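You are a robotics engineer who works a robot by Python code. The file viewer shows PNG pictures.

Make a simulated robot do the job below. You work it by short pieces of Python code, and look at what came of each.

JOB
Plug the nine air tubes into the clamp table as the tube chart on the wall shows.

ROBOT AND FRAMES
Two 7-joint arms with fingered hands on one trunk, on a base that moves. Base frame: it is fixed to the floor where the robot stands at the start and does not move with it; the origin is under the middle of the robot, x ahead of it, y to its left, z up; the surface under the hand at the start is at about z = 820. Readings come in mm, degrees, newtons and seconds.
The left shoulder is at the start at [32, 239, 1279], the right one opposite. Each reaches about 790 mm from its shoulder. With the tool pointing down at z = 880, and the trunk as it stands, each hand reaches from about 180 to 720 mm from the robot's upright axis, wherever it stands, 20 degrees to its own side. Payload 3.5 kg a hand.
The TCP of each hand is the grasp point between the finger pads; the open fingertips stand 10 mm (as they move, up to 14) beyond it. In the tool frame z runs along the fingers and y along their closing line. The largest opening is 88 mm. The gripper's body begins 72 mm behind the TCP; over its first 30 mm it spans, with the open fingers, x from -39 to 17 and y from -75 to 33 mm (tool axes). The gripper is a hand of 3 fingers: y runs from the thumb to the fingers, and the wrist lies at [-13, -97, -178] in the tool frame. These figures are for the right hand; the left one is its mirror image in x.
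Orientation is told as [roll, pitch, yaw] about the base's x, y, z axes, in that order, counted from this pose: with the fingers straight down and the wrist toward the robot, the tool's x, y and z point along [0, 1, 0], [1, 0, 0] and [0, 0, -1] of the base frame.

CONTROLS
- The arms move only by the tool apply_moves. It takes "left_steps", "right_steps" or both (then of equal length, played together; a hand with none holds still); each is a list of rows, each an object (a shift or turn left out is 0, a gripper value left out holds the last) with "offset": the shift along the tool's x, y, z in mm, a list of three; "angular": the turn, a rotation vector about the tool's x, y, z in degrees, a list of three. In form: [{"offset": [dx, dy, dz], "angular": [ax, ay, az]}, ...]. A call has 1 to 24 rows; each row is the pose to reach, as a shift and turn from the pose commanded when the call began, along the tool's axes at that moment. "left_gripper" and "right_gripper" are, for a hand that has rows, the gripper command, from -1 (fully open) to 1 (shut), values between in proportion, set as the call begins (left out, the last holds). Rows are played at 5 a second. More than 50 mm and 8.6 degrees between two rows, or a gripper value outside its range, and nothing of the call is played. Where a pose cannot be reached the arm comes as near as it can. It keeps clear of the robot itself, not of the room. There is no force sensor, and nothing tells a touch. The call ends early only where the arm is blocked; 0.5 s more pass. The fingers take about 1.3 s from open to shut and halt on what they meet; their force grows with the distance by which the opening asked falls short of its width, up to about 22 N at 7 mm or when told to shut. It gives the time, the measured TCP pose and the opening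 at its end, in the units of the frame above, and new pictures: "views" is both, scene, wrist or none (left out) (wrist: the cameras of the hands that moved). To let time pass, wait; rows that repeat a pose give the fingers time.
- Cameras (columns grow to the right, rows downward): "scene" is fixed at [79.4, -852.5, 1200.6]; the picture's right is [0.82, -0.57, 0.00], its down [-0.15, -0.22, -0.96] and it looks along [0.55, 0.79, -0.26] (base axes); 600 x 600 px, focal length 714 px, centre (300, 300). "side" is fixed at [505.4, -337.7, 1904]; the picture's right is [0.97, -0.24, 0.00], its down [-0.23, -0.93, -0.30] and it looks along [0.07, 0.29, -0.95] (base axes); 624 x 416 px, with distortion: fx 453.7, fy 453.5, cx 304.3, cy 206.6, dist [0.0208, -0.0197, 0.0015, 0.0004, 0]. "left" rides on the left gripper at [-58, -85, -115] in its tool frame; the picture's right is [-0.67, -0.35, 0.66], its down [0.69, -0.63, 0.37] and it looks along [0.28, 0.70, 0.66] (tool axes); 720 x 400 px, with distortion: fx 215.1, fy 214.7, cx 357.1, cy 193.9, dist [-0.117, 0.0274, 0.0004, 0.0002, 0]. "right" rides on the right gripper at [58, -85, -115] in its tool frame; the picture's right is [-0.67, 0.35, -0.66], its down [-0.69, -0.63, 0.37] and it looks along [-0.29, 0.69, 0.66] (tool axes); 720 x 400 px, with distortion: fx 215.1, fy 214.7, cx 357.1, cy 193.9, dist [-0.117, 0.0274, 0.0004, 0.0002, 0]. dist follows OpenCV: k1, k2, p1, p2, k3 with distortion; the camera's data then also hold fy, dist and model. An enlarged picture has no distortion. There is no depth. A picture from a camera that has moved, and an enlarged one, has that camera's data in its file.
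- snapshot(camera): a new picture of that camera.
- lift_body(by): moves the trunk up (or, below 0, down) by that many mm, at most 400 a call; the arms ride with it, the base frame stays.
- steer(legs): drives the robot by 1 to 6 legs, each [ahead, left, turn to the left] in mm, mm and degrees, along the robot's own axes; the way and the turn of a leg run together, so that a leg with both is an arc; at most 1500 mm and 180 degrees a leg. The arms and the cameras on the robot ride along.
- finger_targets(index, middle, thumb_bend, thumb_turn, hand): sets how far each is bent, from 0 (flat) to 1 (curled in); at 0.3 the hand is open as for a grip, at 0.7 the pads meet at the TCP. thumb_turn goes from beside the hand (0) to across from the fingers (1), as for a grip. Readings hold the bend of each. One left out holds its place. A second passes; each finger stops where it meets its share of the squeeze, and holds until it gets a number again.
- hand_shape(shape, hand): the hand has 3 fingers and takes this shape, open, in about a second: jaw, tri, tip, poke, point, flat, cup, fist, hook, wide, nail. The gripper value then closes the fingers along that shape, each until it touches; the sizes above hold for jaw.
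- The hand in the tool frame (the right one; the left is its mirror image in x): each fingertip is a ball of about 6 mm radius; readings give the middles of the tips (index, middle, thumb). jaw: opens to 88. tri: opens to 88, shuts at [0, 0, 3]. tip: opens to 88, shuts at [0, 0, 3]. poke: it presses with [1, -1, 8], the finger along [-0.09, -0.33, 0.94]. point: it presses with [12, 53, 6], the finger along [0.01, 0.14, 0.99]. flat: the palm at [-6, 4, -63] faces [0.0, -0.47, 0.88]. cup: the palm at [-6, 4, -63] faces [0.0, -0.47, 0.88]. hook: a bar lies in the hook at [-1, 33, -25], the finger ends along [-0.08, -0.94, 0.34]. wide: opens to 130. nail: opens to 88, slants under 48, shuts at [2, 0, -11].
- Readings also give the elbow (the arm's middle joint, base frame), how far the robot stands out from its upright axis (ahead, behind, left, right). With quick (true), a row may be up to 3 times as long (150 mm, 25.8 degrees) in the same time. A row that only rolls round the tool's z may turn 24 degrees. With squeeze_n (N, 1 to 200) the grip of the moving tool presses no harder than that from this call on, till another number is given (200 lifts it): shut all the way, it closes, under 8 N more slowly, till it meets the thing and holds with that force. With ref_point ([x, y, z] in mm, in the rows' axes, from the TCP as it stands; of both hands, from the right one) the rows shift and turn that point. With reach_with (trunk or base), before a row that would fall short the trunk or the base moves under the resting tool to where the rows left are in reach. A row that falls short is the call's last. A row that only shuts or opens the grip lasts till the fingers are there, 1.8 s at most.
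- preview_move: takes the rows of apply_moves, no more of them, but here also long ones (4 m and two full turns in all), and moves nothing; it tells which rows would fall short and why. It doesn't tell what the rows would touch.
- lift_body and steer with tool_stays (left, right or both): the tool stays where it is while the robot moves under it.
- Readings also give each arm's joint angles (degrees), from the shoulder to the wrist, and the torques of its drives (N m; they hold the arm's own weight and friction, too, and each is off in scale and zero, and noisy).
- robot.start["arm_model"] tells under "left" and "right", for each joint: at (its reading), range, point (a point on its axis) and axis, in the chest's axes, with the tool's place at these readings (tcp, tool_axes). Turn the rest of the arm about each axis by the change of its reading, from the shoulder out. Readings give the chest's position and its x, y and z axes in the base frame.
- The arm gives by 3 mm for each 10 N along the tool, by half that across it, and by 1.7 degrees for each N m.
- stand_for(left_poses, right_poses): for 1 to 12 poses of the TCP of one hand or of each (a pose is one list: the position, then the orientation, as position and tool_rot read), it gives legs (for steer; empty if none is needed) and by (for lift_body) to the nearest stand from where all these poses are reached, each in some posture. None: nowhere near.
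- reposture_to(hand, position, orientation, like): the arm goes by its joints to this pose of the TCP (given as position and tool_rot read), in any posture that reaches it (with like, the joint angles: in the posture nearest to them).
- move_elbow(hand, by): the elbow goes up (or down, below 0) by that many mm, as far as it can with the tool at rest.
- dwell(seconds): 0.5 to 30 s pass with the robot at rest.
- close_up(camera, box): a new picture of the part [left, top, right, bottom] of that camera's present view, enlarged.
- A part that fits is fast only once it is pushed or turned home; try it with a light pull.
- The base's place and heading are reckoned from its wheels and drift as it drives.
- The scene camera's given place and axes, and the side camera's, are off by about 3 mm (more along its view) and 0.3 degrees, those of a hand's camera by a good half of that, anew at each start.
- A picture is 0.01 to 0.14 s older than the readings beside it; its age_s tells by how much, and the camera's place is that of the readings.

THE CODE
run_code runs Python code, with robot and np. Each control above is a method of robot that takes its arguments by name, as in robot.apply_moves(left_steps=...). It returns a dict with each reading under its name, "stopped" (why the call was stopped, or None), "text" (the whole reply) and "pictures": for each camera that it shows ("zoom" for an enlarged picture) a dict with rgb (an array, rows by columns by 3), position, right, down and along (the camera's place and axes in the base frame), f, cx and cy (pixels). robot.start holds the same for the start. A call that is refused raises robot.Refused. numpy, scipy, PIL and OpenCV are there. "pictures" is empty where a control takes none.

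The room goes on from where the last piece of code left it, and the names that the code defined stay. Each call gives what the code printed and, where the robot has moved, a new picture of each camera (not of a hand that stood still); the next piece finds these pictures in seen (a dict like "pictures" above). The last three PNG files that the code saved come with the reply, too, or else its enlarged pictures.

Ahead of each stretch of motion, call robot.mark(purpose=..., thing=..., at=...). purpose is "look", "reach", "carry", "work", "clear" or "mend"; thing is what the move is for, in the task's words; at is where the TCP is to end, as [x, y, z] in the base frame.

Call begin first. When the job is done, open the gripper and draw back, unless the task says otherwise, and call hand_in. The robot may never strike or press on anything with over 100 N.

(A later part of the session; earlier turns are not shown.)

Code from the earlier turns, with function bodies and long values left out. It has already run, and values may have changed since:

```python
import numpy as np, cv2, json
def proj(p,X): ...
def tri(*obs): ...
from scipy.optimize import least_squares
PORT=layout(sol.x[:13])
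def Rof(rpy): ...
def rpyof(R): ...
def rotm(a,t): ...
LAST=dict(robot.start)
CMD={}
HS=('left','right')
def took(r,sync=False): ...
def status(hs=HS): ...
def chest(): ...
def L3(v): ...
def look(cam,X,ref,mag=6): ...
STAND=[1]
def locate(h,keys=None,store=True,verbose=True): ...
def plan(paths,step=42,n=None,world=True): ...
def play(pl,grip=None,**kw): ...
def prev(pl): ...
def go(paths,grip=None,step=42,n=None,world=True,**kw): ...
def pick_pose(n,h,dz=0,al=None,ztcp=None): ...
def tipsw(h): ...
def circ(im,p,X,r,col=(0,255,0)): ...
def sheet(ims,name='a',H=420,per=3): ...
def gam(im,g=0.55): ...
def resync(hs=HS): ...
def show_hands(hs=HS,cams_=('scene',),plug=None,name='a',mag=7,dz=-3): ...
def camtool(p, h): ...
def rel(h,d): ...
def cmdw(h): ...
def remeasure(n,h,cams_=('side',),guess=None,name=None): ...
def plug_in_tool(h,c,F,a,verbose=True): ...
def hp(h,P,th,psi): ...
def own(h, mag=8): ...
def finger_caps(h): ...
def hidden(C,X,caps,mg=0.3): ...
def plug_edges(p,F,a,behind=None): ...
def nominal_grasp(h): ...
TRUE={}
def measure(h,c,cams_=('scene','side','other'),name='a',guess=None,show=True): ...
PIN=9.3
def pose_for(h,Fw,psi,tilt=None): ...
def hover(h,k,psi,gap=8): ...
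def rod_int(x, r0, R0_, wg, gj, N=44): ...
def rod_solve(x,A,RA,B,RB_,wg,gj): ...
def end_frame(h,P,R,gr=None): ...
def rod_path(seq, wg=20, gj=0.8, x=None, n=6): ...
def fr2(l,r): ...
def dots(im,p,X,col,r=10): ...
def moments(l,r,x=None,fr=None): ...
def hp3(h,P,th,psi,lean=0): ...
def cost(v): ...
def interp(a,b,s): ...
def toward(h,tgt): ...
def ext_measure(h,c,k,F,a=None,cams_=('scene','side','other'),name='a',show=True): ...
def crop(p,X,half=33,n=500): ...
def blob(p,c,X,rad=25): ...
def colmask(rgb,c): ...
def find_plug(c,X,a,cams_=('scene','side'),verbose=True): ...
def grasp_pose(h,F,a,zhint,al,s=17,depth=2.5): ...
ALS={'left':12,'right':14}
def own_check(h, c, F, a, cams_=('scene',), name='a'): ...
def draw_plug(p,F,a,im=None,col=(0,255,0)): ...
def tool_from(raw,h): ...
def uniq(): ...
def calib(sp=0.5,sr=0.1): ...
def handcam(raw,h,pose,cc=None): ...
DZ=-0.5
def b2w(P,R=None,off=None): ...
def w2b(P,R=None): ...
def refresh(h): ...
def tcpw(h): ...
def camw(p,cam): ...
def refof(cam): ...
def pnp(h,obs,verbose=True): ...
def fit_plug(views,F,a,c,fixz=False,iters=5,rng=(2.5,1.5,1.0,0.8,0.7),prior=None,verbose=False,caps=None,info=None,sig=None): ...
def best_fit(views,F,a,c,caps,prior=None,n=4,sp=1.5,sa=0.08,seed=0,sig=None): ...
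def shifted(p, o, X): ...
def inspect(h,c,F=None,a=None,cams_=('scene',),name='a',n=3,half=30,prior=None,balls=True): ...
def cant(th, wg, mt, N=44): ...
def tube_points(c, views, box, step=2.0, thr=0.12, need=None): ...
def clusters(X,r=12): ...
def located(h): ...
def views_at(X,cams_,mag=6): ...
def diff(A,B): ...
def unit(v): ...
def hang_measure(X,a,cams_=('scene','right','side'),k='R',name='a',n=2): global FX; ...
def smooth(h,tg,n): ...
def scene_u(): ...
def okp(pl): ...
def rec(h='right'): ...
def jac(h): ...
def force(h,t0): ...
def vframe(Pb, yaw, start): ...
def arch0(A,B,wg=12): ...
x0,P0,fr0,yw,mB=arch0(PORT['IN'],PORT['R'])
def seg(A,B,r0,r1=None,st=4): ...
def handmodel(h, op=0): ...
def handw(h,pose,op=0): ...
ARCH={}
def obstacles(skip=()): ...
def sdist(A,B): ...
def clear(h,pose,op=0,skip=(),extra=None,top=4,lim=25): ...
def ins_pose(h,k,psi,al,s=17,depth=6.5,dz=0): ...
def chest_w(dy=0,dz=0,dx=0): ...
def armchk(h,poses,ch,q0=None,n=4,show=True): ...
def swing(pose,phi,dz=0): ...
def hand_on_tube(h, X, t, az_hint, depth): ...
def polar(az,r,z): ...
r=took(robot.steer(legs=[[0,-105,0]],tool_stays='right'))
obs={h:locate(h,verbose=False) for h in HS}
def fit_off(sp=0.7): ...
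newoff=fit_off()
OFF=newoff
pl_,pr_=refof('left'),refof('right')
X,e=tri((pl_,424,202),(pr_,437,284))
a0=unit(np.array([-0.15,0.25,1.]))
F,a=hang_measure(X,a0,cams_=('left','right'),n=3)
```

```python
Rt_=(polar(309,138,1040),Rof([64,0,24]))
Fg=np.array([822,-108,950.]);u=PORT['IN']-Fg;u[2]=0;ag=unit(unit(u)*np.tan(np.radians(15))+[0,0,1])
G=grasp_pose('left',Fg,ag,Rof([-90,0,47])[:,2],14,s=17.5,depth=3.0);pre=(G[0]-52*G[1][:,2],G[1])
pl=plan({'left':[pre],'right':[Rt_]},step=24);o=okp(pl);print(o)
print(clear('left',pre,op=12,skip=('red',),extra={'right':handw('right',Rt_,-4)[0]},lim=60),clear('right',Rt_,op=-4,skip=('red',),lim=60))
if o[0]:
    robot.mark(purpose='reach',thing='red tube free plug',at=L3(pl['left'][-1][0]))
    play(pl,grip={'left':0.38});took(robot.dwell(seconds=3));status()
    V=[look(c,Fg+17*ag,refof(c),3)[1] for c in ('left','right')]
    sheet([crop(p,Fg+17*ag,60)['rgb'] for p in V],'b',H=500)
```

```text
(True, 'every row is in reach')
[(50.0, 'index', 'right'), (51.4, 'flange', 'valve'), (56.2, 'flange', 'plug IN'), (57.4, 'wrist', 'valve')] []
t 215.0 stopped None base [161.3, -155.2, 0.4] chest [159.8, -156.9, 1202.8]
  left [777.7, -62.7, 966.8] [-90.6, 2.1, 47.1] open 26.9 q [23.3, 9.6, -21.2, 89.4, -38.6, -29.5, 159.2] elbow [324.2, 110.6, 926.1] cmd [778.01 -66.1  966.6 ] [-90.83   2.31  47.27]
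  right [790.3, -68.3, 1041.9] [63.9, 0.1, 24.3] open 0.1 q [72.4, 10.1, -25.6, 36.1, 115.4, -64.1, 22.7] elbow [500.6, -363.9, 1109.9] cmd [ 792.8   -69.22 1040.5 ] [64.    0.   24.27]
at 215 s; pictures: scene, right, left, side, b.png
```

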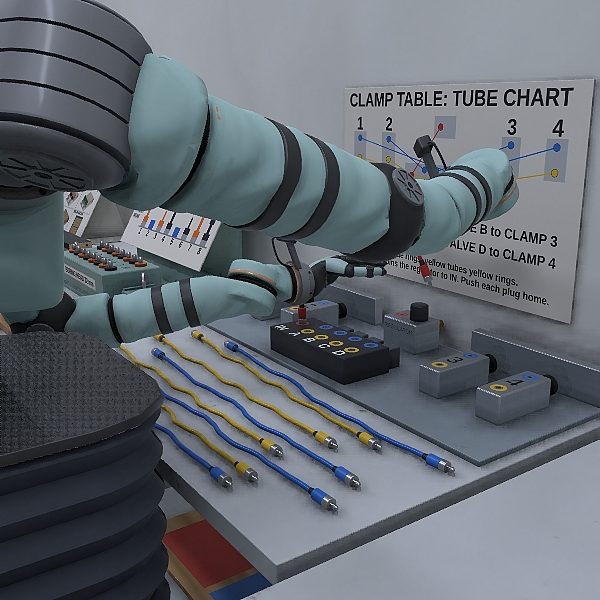

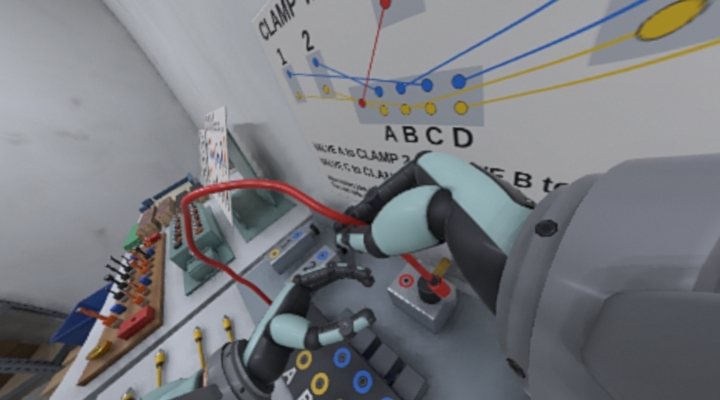

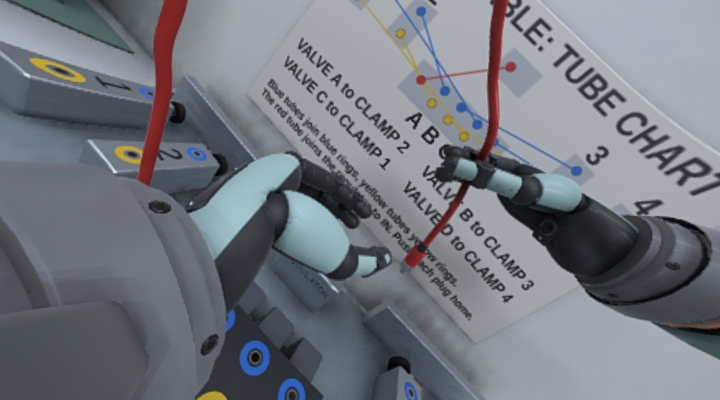

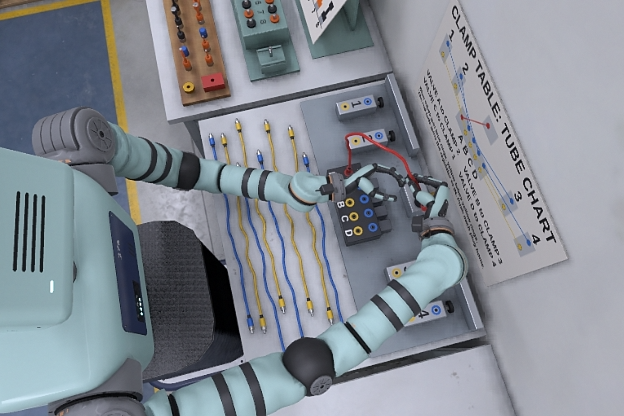

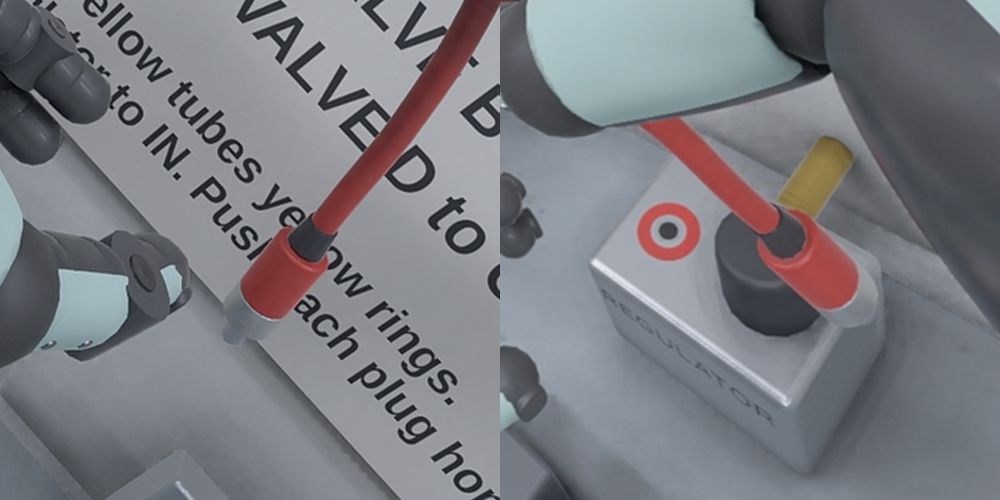

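```python
X,e=tri((refof('left'),414,256),(refof('right'),440,287),(refof('scene'),425,271));print(X,e)
F,a=hang_measure(X,ag,cams_=('left','right','scene'),n=3)
print('TRUE-cmd',{h:(TRUE[h][0]-cmdw(h)[0]).round(1) for h in HS})
for psi in (47,55):
    G=grasp_pose('left',F,a,Rof([-90,0,psi])[:,2],14,s=17.5,depth=2.5);Gc=toward('left',G)
    I=ins_pose('left','R',56,14,s=15,dz=-4)
    pl={'left':[w2b(*p) for p in [(Gc[0]-30*Gc[1][:,2],Gc[1]),Gc,(I[0]+[0,0,40],I[1]),I]]}
    print(psi,G[0],rpyof(G[1]),okp(pl),clear('left',G,op=10,skip=('red',),extra={'right':handw('right',tcpw('right'),-4)[0]},lim=60))
```

```text
[ 824.45 -114.27  965.51] [0.57, 0.62, 0.37]
score 109/135 F [ 827.95 -119.25  951.11] tilt [-14.75  16.57] tip-port [-16.43 -77.75  65.  ] [ 0.15  0.03 -0.05 -0.02 -0.07  0.06]
TRUE-cmd {'left': array([-0.8,  3.1, -0.4]), 'right': array([-2.5,  0.8,  1.6])}
47 [ 821.83 -112.29  966.86] [-98.67   2.24  47.  ] (False, "left hand would fall short: row 1, 2 (row 1: the arm would meet the robot's body; short by 8.0 mm and 2.0 degrees; another posture of the arm reaches the last pose; with reach_with the robot looks for a place from which the rows are in reach)") [(21.2, 'wrist', 'valve'), (35.1, 'flange', 'valve'), (42.0, 'middle', 'knob'), (54.0, 'palm', 'valve')]
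55 [ 821.57 -112.55  966.86] [-98.13   5.53  55.  ] (False, "left hand would fall short: row 1, 2 (row 1: the arm would meet the robot's body; short by 11.0 mm and 3.0 degrees; another posture of the arm reaches the last pose; with reach_with the robot looks for a place from which the rows are in reach)") [(30.5, 'wrist', 'valve'), (40.0, 'flange', 'valve'), (42.4, 'middle', 'knob'), (55.1, 'index', 'right')]
at 215 s; pictures: scene, side, a.png
```

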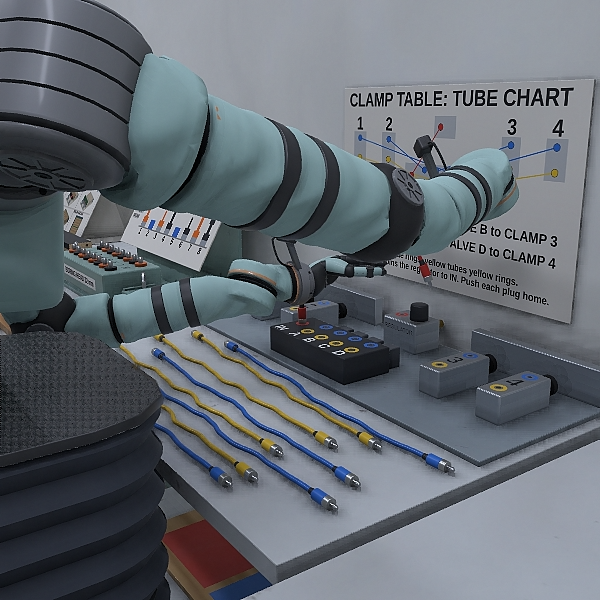

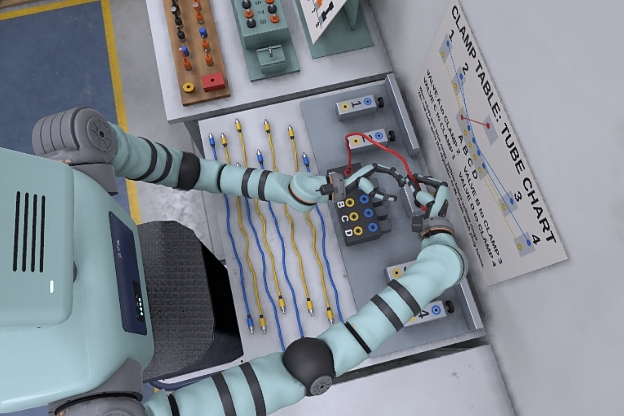

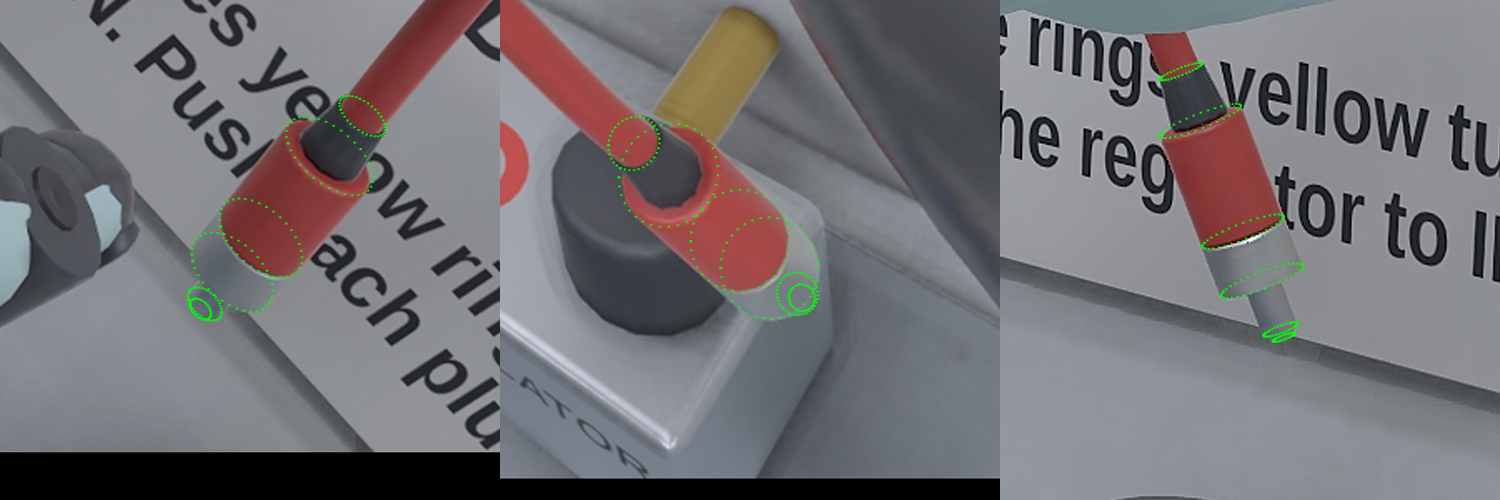

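```python
Pr,Rr=cmdw('right');hold=TRUE['right'][0]-8*TRUE['right'][1][:,2]
Q=rotm(np.cross(a,[0,0,1.]),np.radians(12));shf=np.array([4,-4,-6.])
Rt_=(hold+Q@(Pr-hold)+shf,Q@Rr);F2=hold+Q@(F-hold)+shf;a2=Q@a;print(F2,np.degrees(a2[:2]),rpyof(Rt_[1]))
G=grasp_pose('left',F2,a2,Rof([-90,0,48])[:,2],14,s=17.5,depth=2.5);Gc=toward('left',G);pre=(Gc[0]-26*Gc[1][:,2],Gc[1])
I=ins_pose('left','R',56,14,s=15,dz=-4)
o1=okp({'left':[w2b(*p) for p in [pre,Gc,(I[0]+[0,0,40],I[1]),I]]})
pl=plan({'left':[pre],'right':[Rt_]},step=14);o=okp(pl);print(o1,o,clear('left',G,op=10,skip=('red',),extra={'right':handw('right',Rt_,-4)[0]},lim=60))
if o[0] and o1[0]:
    robot.mark(purpose='reach',thing='red tube free plug',at=L3(w2b(Gc[0])))
    play(pl);took(robot.dwell(seconds=2.5));status()
    F,a=hang_measure(F2+17*a2,a2,cams_=('right','scene','left'),n=3)
    P,R=TRUE['left'];print('in tool',R.T@(F+17.5*a-P),R.T@a)
```

```text
[ 818.15 -107.75  935.76] [-7.12  8.  ] [75.45  3.62 24.36]
(True, 'every row is in reach') (True, 'every row is in reach') [(36.1, 'middle', 'knob'), (44.0, 'wrist', 'valve'), (45.5, 'flange', 'valve'), (53.0, 'index', 'right')]
t 219.7 stopped None base [161.3, -155.2, 0.4] chest [160.0, -156.7, 1201.8]
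  left [794.9, -88.4, 955.5] [-87.3, 1.3, 48.3] open 26.9 q [27.4, 6.5, -22.3, 83.3, -40.2, -32.5, 159.5] elbow [339.7, 93.1, 933.5] cmd [794.84 -88.45 955.41] [-86.91   1.39  48.36]
  right [794.9, -73.0, 1036.8] [75.3, 3.8, 24.7] open 0.1 q [78.7, 4.9, -14.2, 13.3, 124.9, -72.1, 13.3] elbow [500.8, -332.6, 1139.6] cmd [ 796.17  -72.48 1035.57] [75.45  3.62 24.64]
score 102/126 F [ 823.1  -115.27  937.36] tilt [-9.89 12.1 ] tip-port [-22.07 -73.05  50.87] [-0.1  -0.11 -0.06  0.08  0.17  0.17]
in tool [-1.36 -0.85 34.13] [-0.95  0.02 -0.31]
at 220 s; pictures: scene, right, left, side, a.png
```

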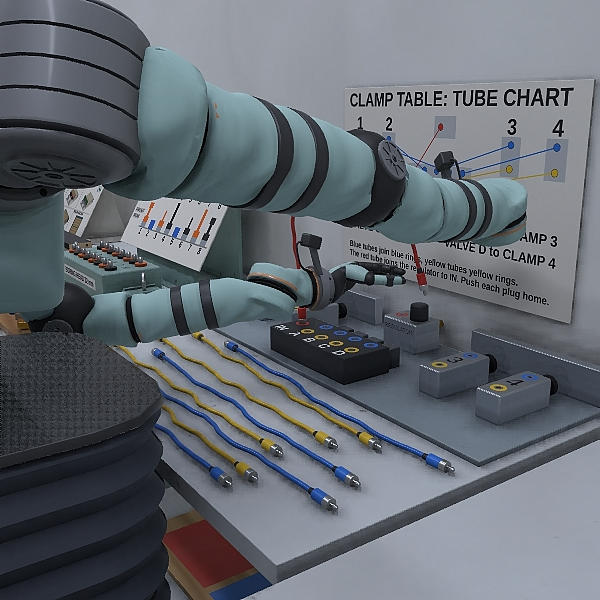

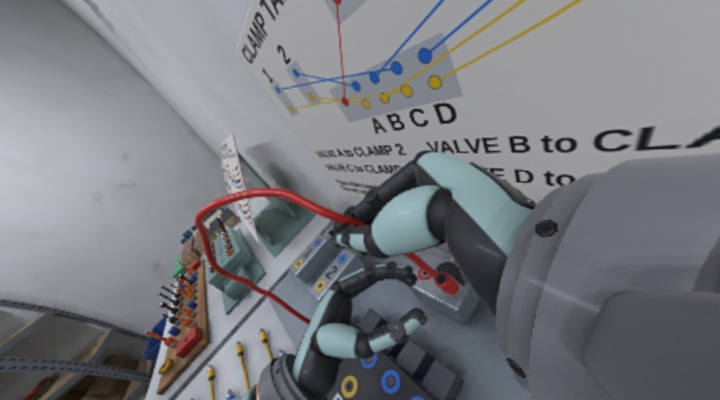

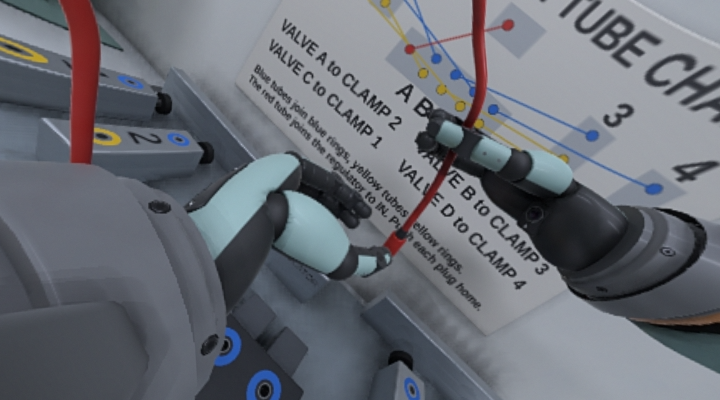

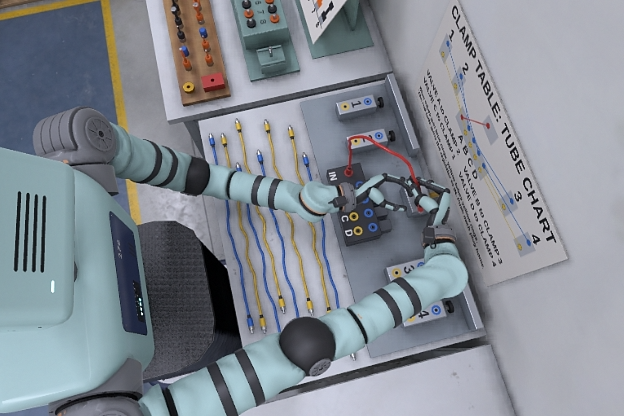

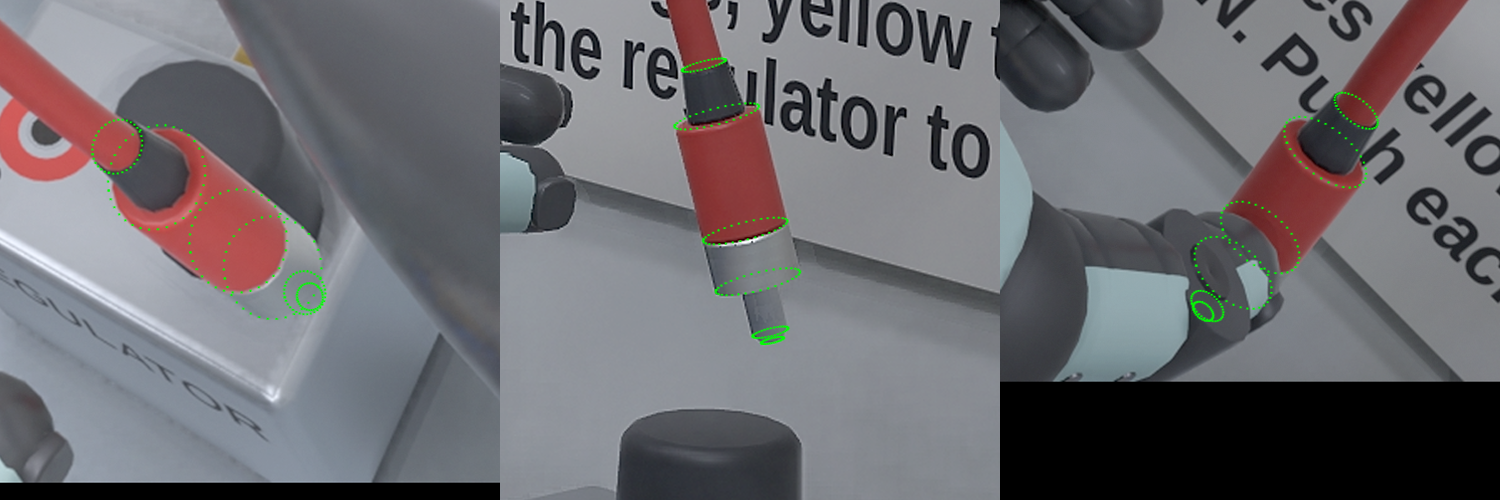

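```python
G=grasp_pose('left',F,a,Rof([-90,0,48])[:,2],14,s=17.5,depth=2.5);Gc=toward('left',G)
I=ins_pose('left','R',56,14,s=15,dz=-4)
o1=okp({'left':[w2b(*p) for p in [Gc,(I[0]+[0,0,40],I[1]),I]]});print(o1,rpyof(Gc[1]))
if o1[0]:
    go({'left':[Gc]},grip={'left':0.5},step=12);status(('left',))
    F,a=inspect('left','r',F,a,cams_=('scene','right'),n=2)
```

```text
(True, 'every row is in reach') [-91.24   2.51  48.05]
t 220.9 stopped None base [161.3, -155.2, 0.4] chest [160.0, -156.8, 1201.8]
  left [817.7, -109.3, 954.5] [-91.1, 2.4, 48.4] open 21.2 q [31.6, 0.1, -17.6, 72.8, -57.2, -26.0, 171.0] elbow [359.2, 57.7, 945.1] cmd [ 818.11 -109.92  955.11] [-91.24   2.51  48.32]
  pnp left 2 d [-0.09  0.81 -0.09 -0.02  0.   -0.03] rms 0.28
  left score 81/99 {'left': 34, 'scene': 26, 'right': 39} off [ 0.38  0.51  0.   -0.01 -0.04 -0.01] sd [0.18 0.18 0.22 0.09 0.1 ]
    F [ 823.28 -115.32  937.31] a [-0.18  0.21  0.96] | s at TCP 17.5 yz [-1.04  3.19] alpha 14.7 side -0.0
at 221 s; pictures: scene, left, side, a.png
```

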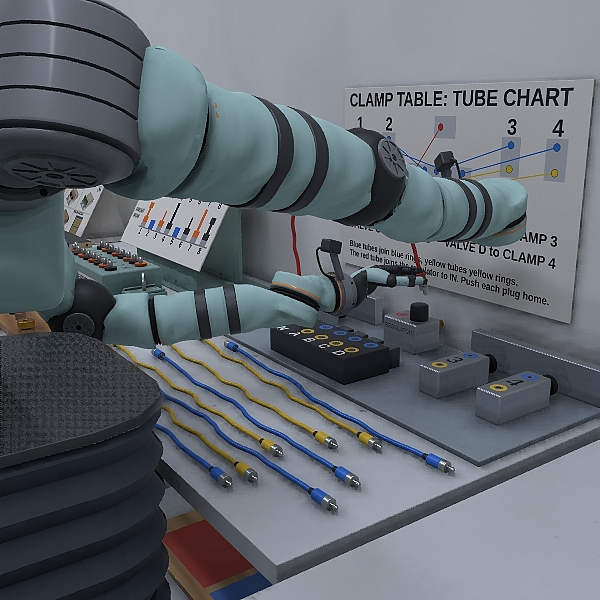

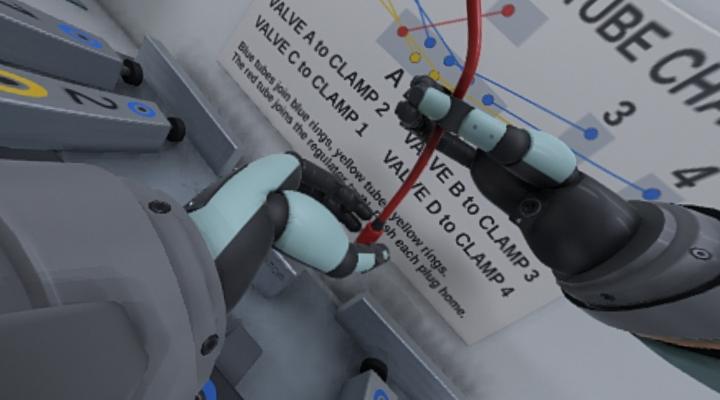

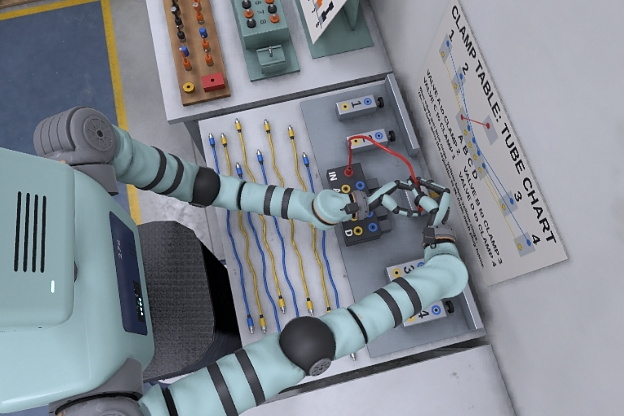

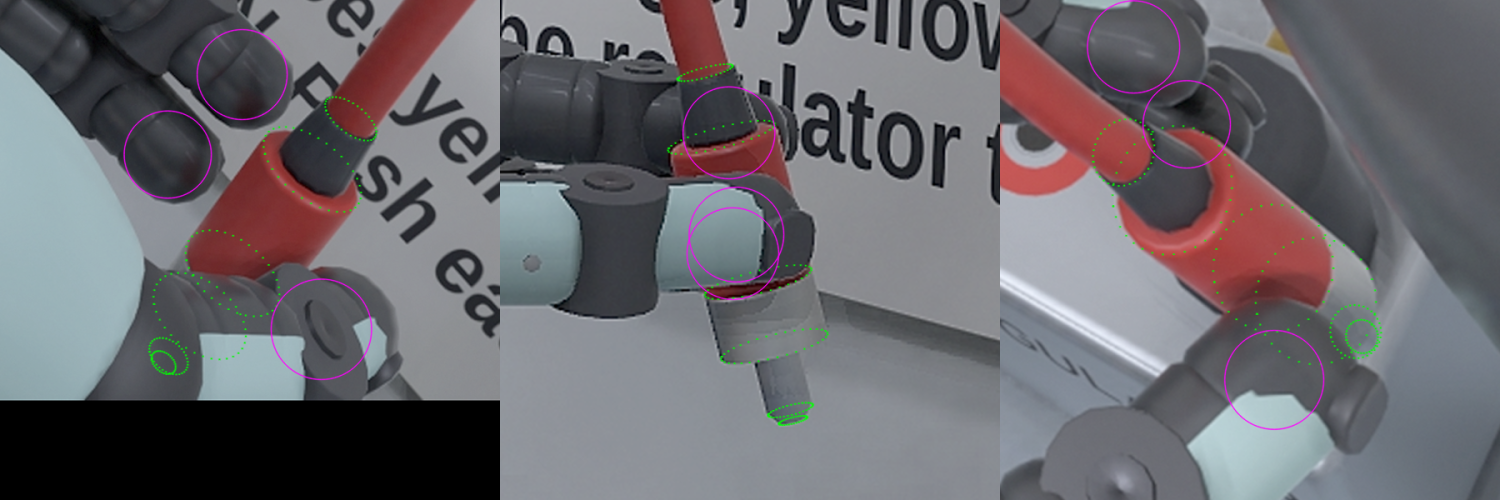

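```python
Pc,Rc=CMD['left'];tg=(Pc+Rc@[0,0,0.6],Rc)
play({'left':[tg]},grip={'left':1},squeeze_n=5);print(LAST['left_opening'],LAST['left_fingertips'])
play({'left':[tg]},grip={'left':1},squeeze_n=11);print(LAST['left_opening'],LAST['left_fingertips'])
F,a=inspect('left','r',F,a,cams_=('scene','right'),n=2)
```

```text
7.9 [[-5.4, 8.9, 4.5], [8.5, 8.9, 3.9], [-0.1, -13.4, 3.2]]
7.6 [[-5.4, 7.8, 3.4], [9.8, 7.6, 2.4], [-0.1, -12.2, 2.6]]
  pnp left 2 d [-0.2   0.86  0.33  0.02  0.   -0.01] rms 0.14
  left score 78/92 {'left': 28, 'scene': 30, 'right': 34} off [ 0.25  0.37  0.01  0.01 -0.03 -0.02] sd [0.19 0.19 0.22 0.11 0.11]
    F [ 822.53 -116.06  937.27] a [-0.17  0.26  0.95] | s at TCP 17.8 yz [-1.34  2.37] alpha 16.4 side 2.6
at 223 s; pictures: scene, left, side, a.png
```

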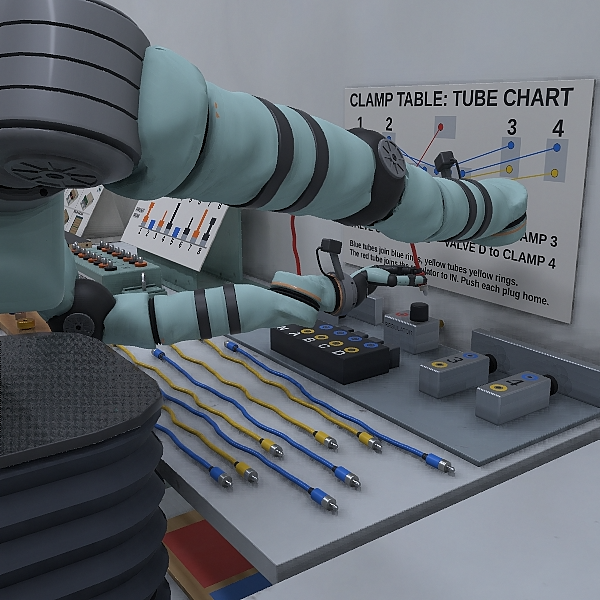

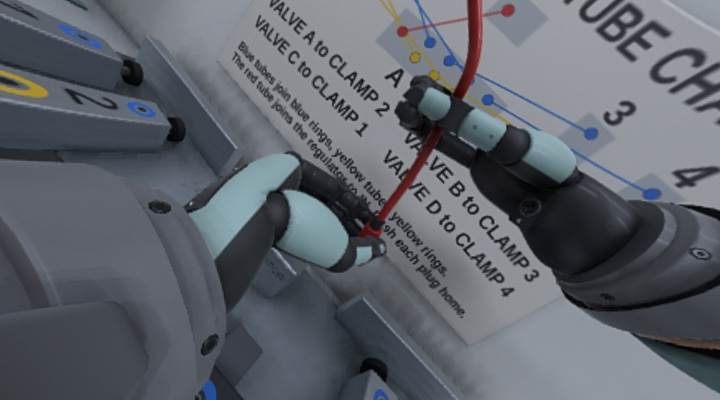

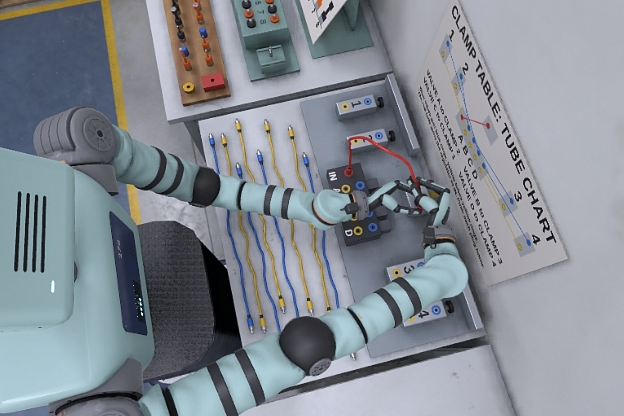

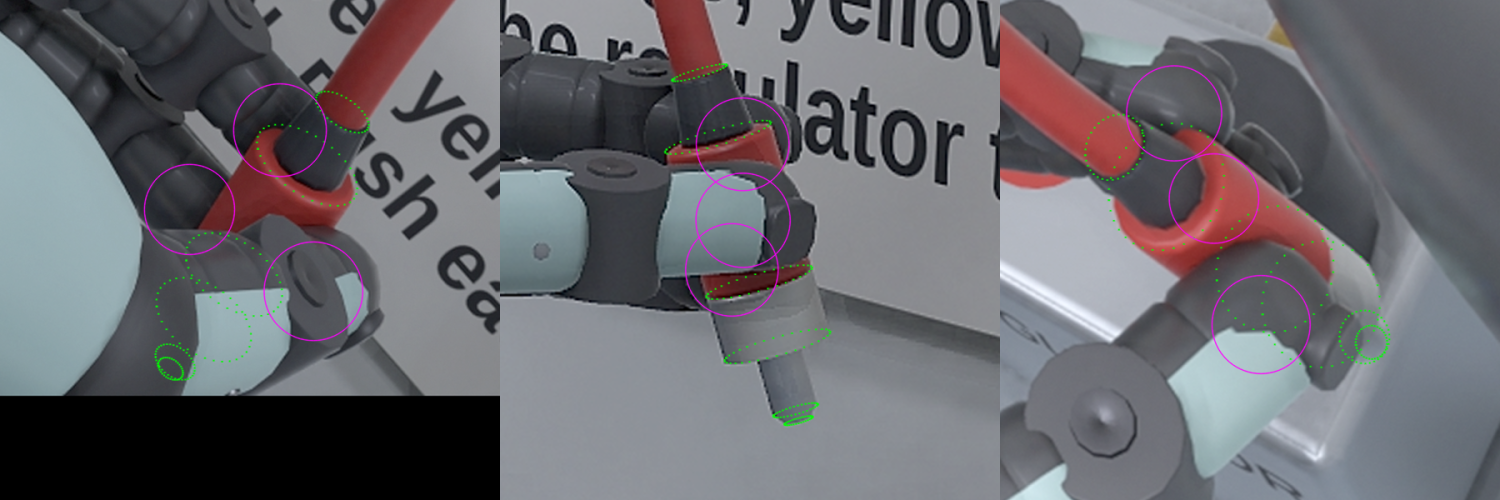

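```python
ALS['left']=16
Pr,Rr=cmdw('right')
pl=plan({'right':[(Pr-40*Rr[:,2]+[0,0,4],Rr),(Pr+[-30,-110,10],Rof([66,0,0])),hp('right',[740,-235,1020],65,20)]},step=30)
pl={'right':[CMD['right']]*3+pl['right']};o=okp(pl);print(o)
for ps in pl['right'][3:]: print(clear('right',b2w(*ps),op=12,skip=('red',),extra={'left':handw('left',TRUE['left'],0)[0]},lim=60,top=2))
if o[0]:
    robot.mark(purpose='clear',thing='red tube (right hand lets go)',at=L3(pl['right'][-1][0]))
    play(pl,grip={'right':0.3});status(('right',))
    F,a=inspect('left','r',F,a,cams_=('scene','right'),n=2)
```

```text
(False, 'right hand would fall short: row 4, 5 (row 4: the arm is stretched; short by 17.0 mm and 0.0 degrees; another posture of the arm reaches the last pose; with reach_with the robot looks for a place from which the rows are in reach)')
[(53.2, 'middle', 'wall'), (53.2, 'palm', 'wall')]
[(44.8, 'middle', 'wall'), (44.9, 'palm', 'wall')]
[(53.1, 'middle', 'wall'), (53.7, 'palm', 'wall')]
[]
[]
[]
[]
[]
[]
[]
[]
[]
at 223 s; pictures: scene, side
```

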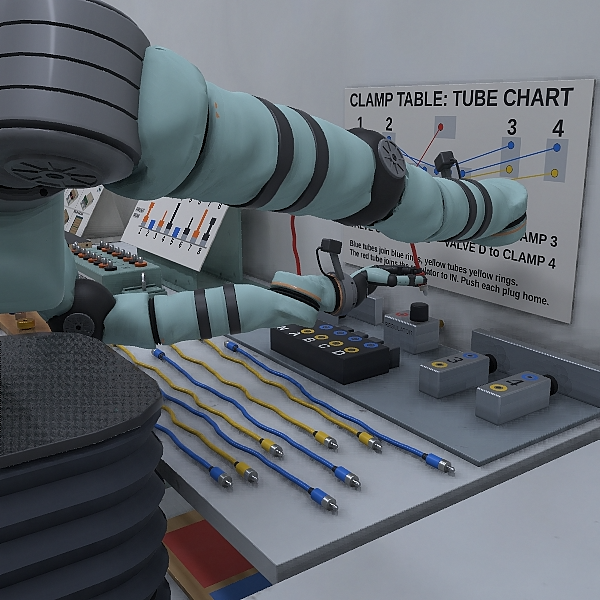

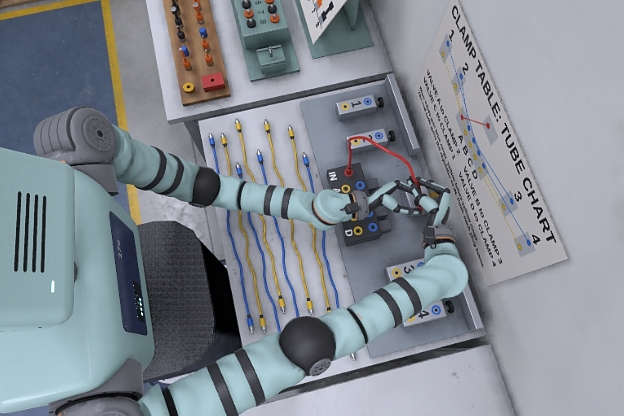

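```python
pl=plan({'right':[(Pr-42*Rr[:,2]+[-3,0,4],Rof([72,2,10])),(Pr+[-20,-105,10],Rof([66,0,-6])),hp('right',[740,-235,1020],65,20)]},step=30)
pl={'right':[CMD['right']]*3+pl['right']};o=okp(pl);print(o)
if o[0]:
    robot.mark(purpose='clear',thing='red tube (right hand lets go)',at=L3(pl['right'][-1][0]))
    play(pl,grip={'right':0.25});status(('right',))
    F,a=inspect('left','r',F,a,cams_=('scene','right'),n=2)
    for psi in (52,56,60):
        for Fw in (PORT['R']+[0,0,12],PORT['R']+[0,0,-3]):
            print(psi,clear('left',pose_for('left',Fw,psi),op=0 if Fw[2]>880 else 5,top=5))
```

```text
(True, 'every row is in reach')
t 227.5 stopped None base [161.3, -155.2, 0.4] chest [158.1, -157.8, 1203.8]
  right [738.2, -233.4, 1020.7] [57.1, -0.3, -19.6] open 30.8 q [40.4, 38.1, -31.7, 106.9, 44.2, -59.7, 111.9] elbow [397.9, -543.6, 1022.1] cmd [ 739.66 -234.54 1020.5 ] [ 57.     0.   -19.73]
  pnp left 2 d [ 0.24  0.24  0.32  0.   -0.   -0.01] rms 0.19
  left score 49/54 {'left': 28, 'scene': 0, 'right': 26} off [ 0.15  0.13  0.    0.   -0.02  0.01] sd [0.49 0.4  0.41 0.13 0.22]
    F [ 823.62 -116.84  937.25] a [-0.18  0.28  0.94] | s at TCP 17.8 yz [-0.86  2.28] alpha 17.9 side 2.6
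52 [(7.7, 'thumb', 'knob'), (11.1, 'flange', 'tube red'), (15.6, 'middle', 'reg'), (21.1, 'flange', 'plug IN'), (23.2, 'thumb', 'reg')]
52 [(0.9, 'middle', 'reg'), (4.4, 'thumb', 'knob'), (7.9, 'thumb', 'reg'), (11.5, 'flange', 'valve'), (11.7, 'flange', 'tube red')]
56 [(7.3, 'thumb', 'knob'), (15.6, 'middle', 'reg'), (20.5, 'flange', 'tube red'), (23.2, 'thumb', 'reg')]
56 [(0.9, 'middle', 'reg'), (3.6, 'thumb', 'knob'), (7.9, 'thumb', 'reg'), (11.5, 'flange', 'valve'), (13.9, 'index', 'reg')]
60 [(7.1, 'thumb', 'knob'), (15.6, 'middle', 'reg'), (23.2, 'thumb', 'reg')]
60 [(0.9, 'middle', 'reg'), (2.9, 'thumb', 'knob'), (7.9, 'thumb', 'reg'), (11.5, 'flange', 'valve'), (13.9, 'index', 'reg')]
at 228 s; pictures: scene, right, side, a.png
```

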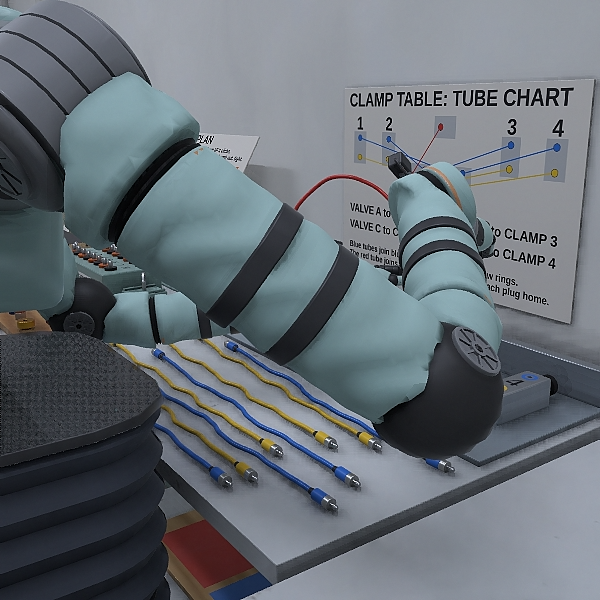

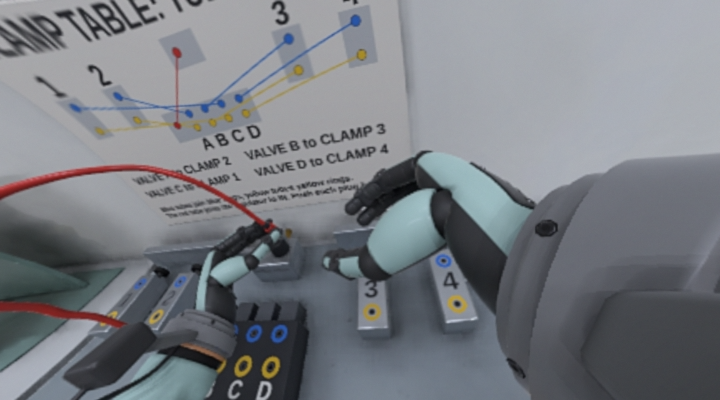

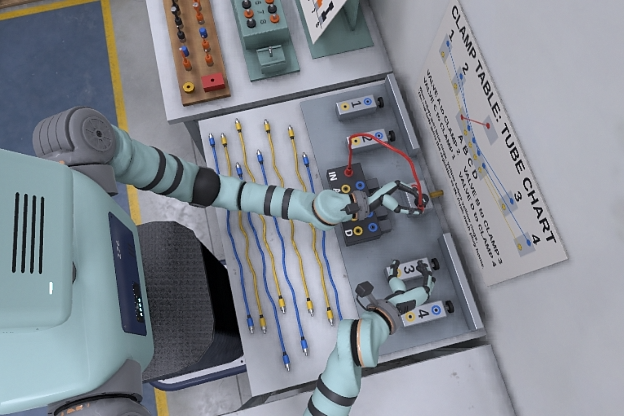

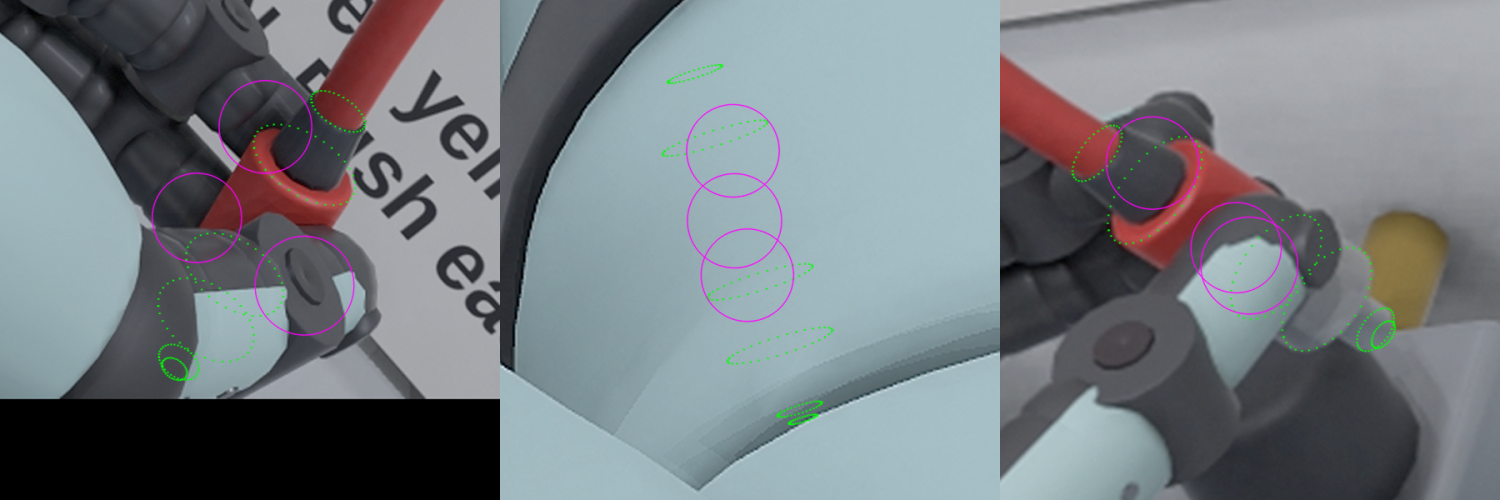

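```python
ARCH['red']=P0;ALS['left']=18
way=[pose_for('left',[838,-72,925],53,tilt=unit(np.array([-0.08,0.1,1]))),pose_for('left',PORT['R']+[0,0,28],56),hover('left','R',56,gap=3.5)]
way=[toward('left',w) for w in way]
pl=plan({'left':way},step=14);o=okp(pl);print(o)
for ps in pl['left']: print(b2w(*ps)[0].round(0),clear('left',b2w(*ps),top=3))
if o[0]:
    robot.mark(purpose='carry',thing='red tube plug to the regulator port',at=L3(pl['left'][-1][0]))
    play(pl);status(('left',));t0=np.array(LAST['left_joint torques'])
    F,a=inspect('left','r',cams_=('side','right'),n=2);e=F-PIN*a-PORT['R'];print('tip-port',e,'tilt',np.degrees(a[:2]))
```

```text
(True, 'every row is in reach')
[ 821. -107.  954.] []
[ 824. -100.  953.] [(21.9, 'index', 'tube red')]
[827. -92. 952.] [(16.4, 'index', 'tube red')]
[830. -84. 949.] [(10.7, 'index', 'tube red')]
[833. -77. 946.] [(5.1, 'index', 'tube red')]
[836. -69. 943.] [(-1.0, 'index', 'tube red')]
[840. -58. 939.] [(-7.1, 'index', 'tube red')]
[844. -49. 933.] [(-4.5, 'middle', 'tube red')]
[846. -44. 925.] [(-0.1, 'middle', 'tube red'), (18.9, 'thumb', 'knob')]
[846. -44. 915.] [(0.3, 'index', 'tube red'), (10.0, 'thumb', 'knob'), (22.6, 'middle', 'reg')]
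[846. -44. 910.] [(0.2, 'index', 'tube red'), (6.5, 'thumb', 'knob'), (17.1, 'middle', 'reg')]
t 230.7 stopped None base [161.3, -155.2, 0.4] chest [158.2, -157.6, 1203.8]
  left [844.2, -41.8, 909.7] [-72.3, -2.6, 56.1] open 7.0 q [35.1, 5.7, -17.4, 68.9, -34.3, -38.7, 148.6] elbow [378.2, 86.6, 954.7] cmd [844.47 -42.82 910.06] [-72.29  -2.57  56.22]
  pnp left 3 d [ 0.06  0.92 -0.05 -0.04 -0.03  0.  ] rms 0.33
  left score 68/85 {'left': 27, 'side': 34, 'right': 24} off [ 0.2   0.34 -0.1  -0.09  0.05 -0.06] sd [0.26 0.26 0.33 0.15 0.2 ]
    F [847.54 -43.55 890.46] a [-0.05  0.04  1.  ] | s at TCP 18.3 yz [-0.46  1.78] alpha 21.2 side 2.9
tip-port [1.21 0.26 3.65] tilt [-2.76  2.3 ]
at 231 s; pictures: scene, left, side, a.png
```

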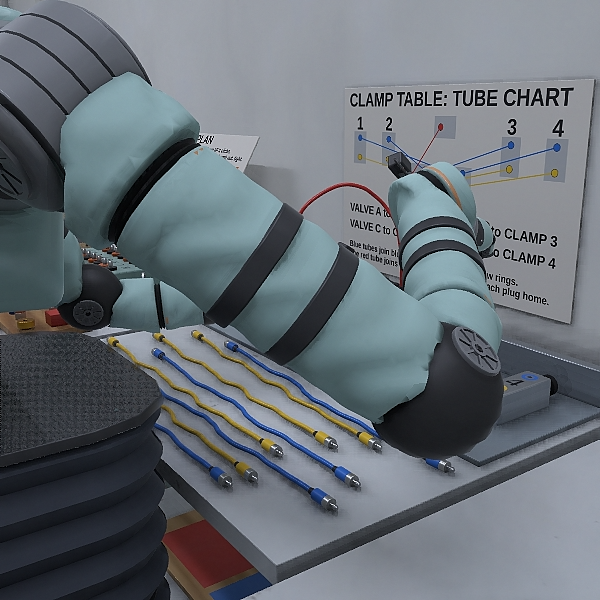

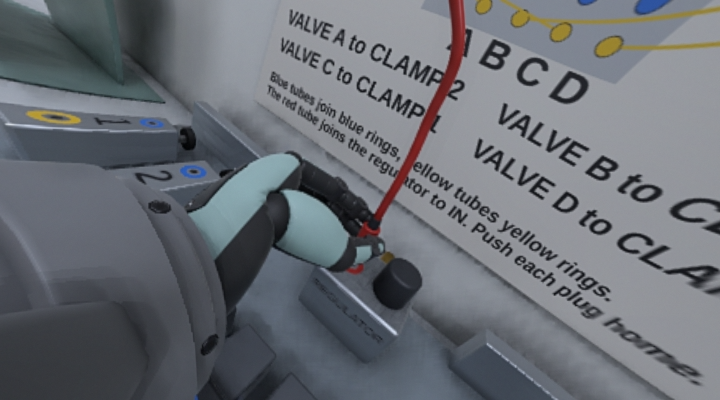

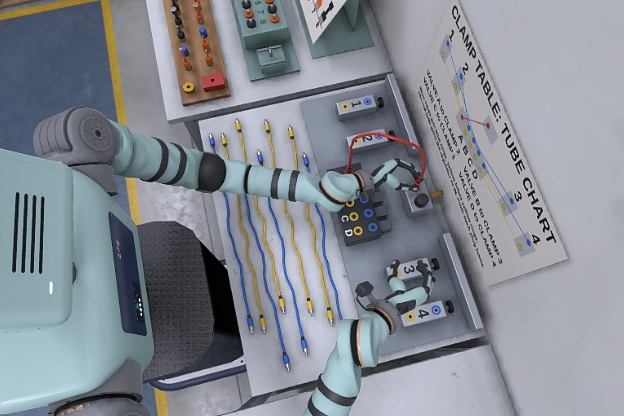

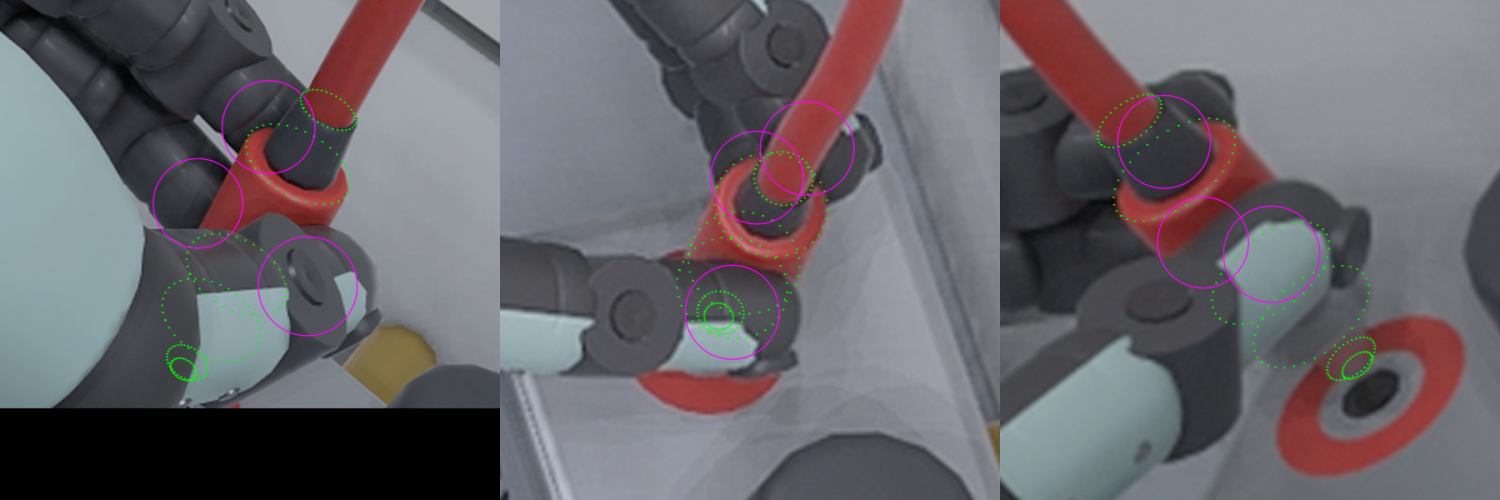

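```python
ALS['left']=21
T=toward('left',hover('left','R',56,gap=1.5))
robot.mark(purpose='work',thing='red tube plug into the regulator port',at=L3(w2b(T[0]+[0,0,-19.5])))
mid=interp(cmdw('left'),T,0.6) if False else None
rows=[w2b(*T),w2b(*T)]+[w2b(T[0]+[0,0,-z],T[1]) for z in (2,4.5,7.5)]
play({'left':rows});rec('left');print('force',force('left',t0),LAST['left_fingertips'])
F,a=inspect('left','r',cams_=('side','right'),n=2);e=F-PIN*a-PORT['R'];print('tip-port',e,'tilt',np.degrees(a[:2]))
```

```text
t 232.1 err [-0.4  1.9  1.3] rot [-68.8, -2.8, 56.2] tq [8.66, -0.42, 0.87, 1.78, 0.2, -0.03, -0.11] open 7.0
force [ 1.1 -2.1 -5.9] [[-4.4, 9.3, 2.4], [8.0, 9.4, 3.7], [-1.3, -10.7, 2.3]]
  pnp left 3 d [-0.42  0.08 -0.29 -0.07 -0.03  0.06] rms 0.36
  left score 66/84 {'left': 28, 'side': 31, 'right': 25} off [ 0.16  0.41 -0.02 -0.04 -0.01 -0.02] sd [0.28 0.26 0.35 0.14 0.22]
    F [846.83 -43.98 883.47] a [-0.01 -0.01  1.  ] | s at TCP 17.1 yz [-0.26  2.17] alpha 21.4 side 1.9
tip-port [ 0.17  0.3  -3.36] tilt [-0.73 -0.6 ]
at 232 s; pictures: scene, left, side, a.png
```

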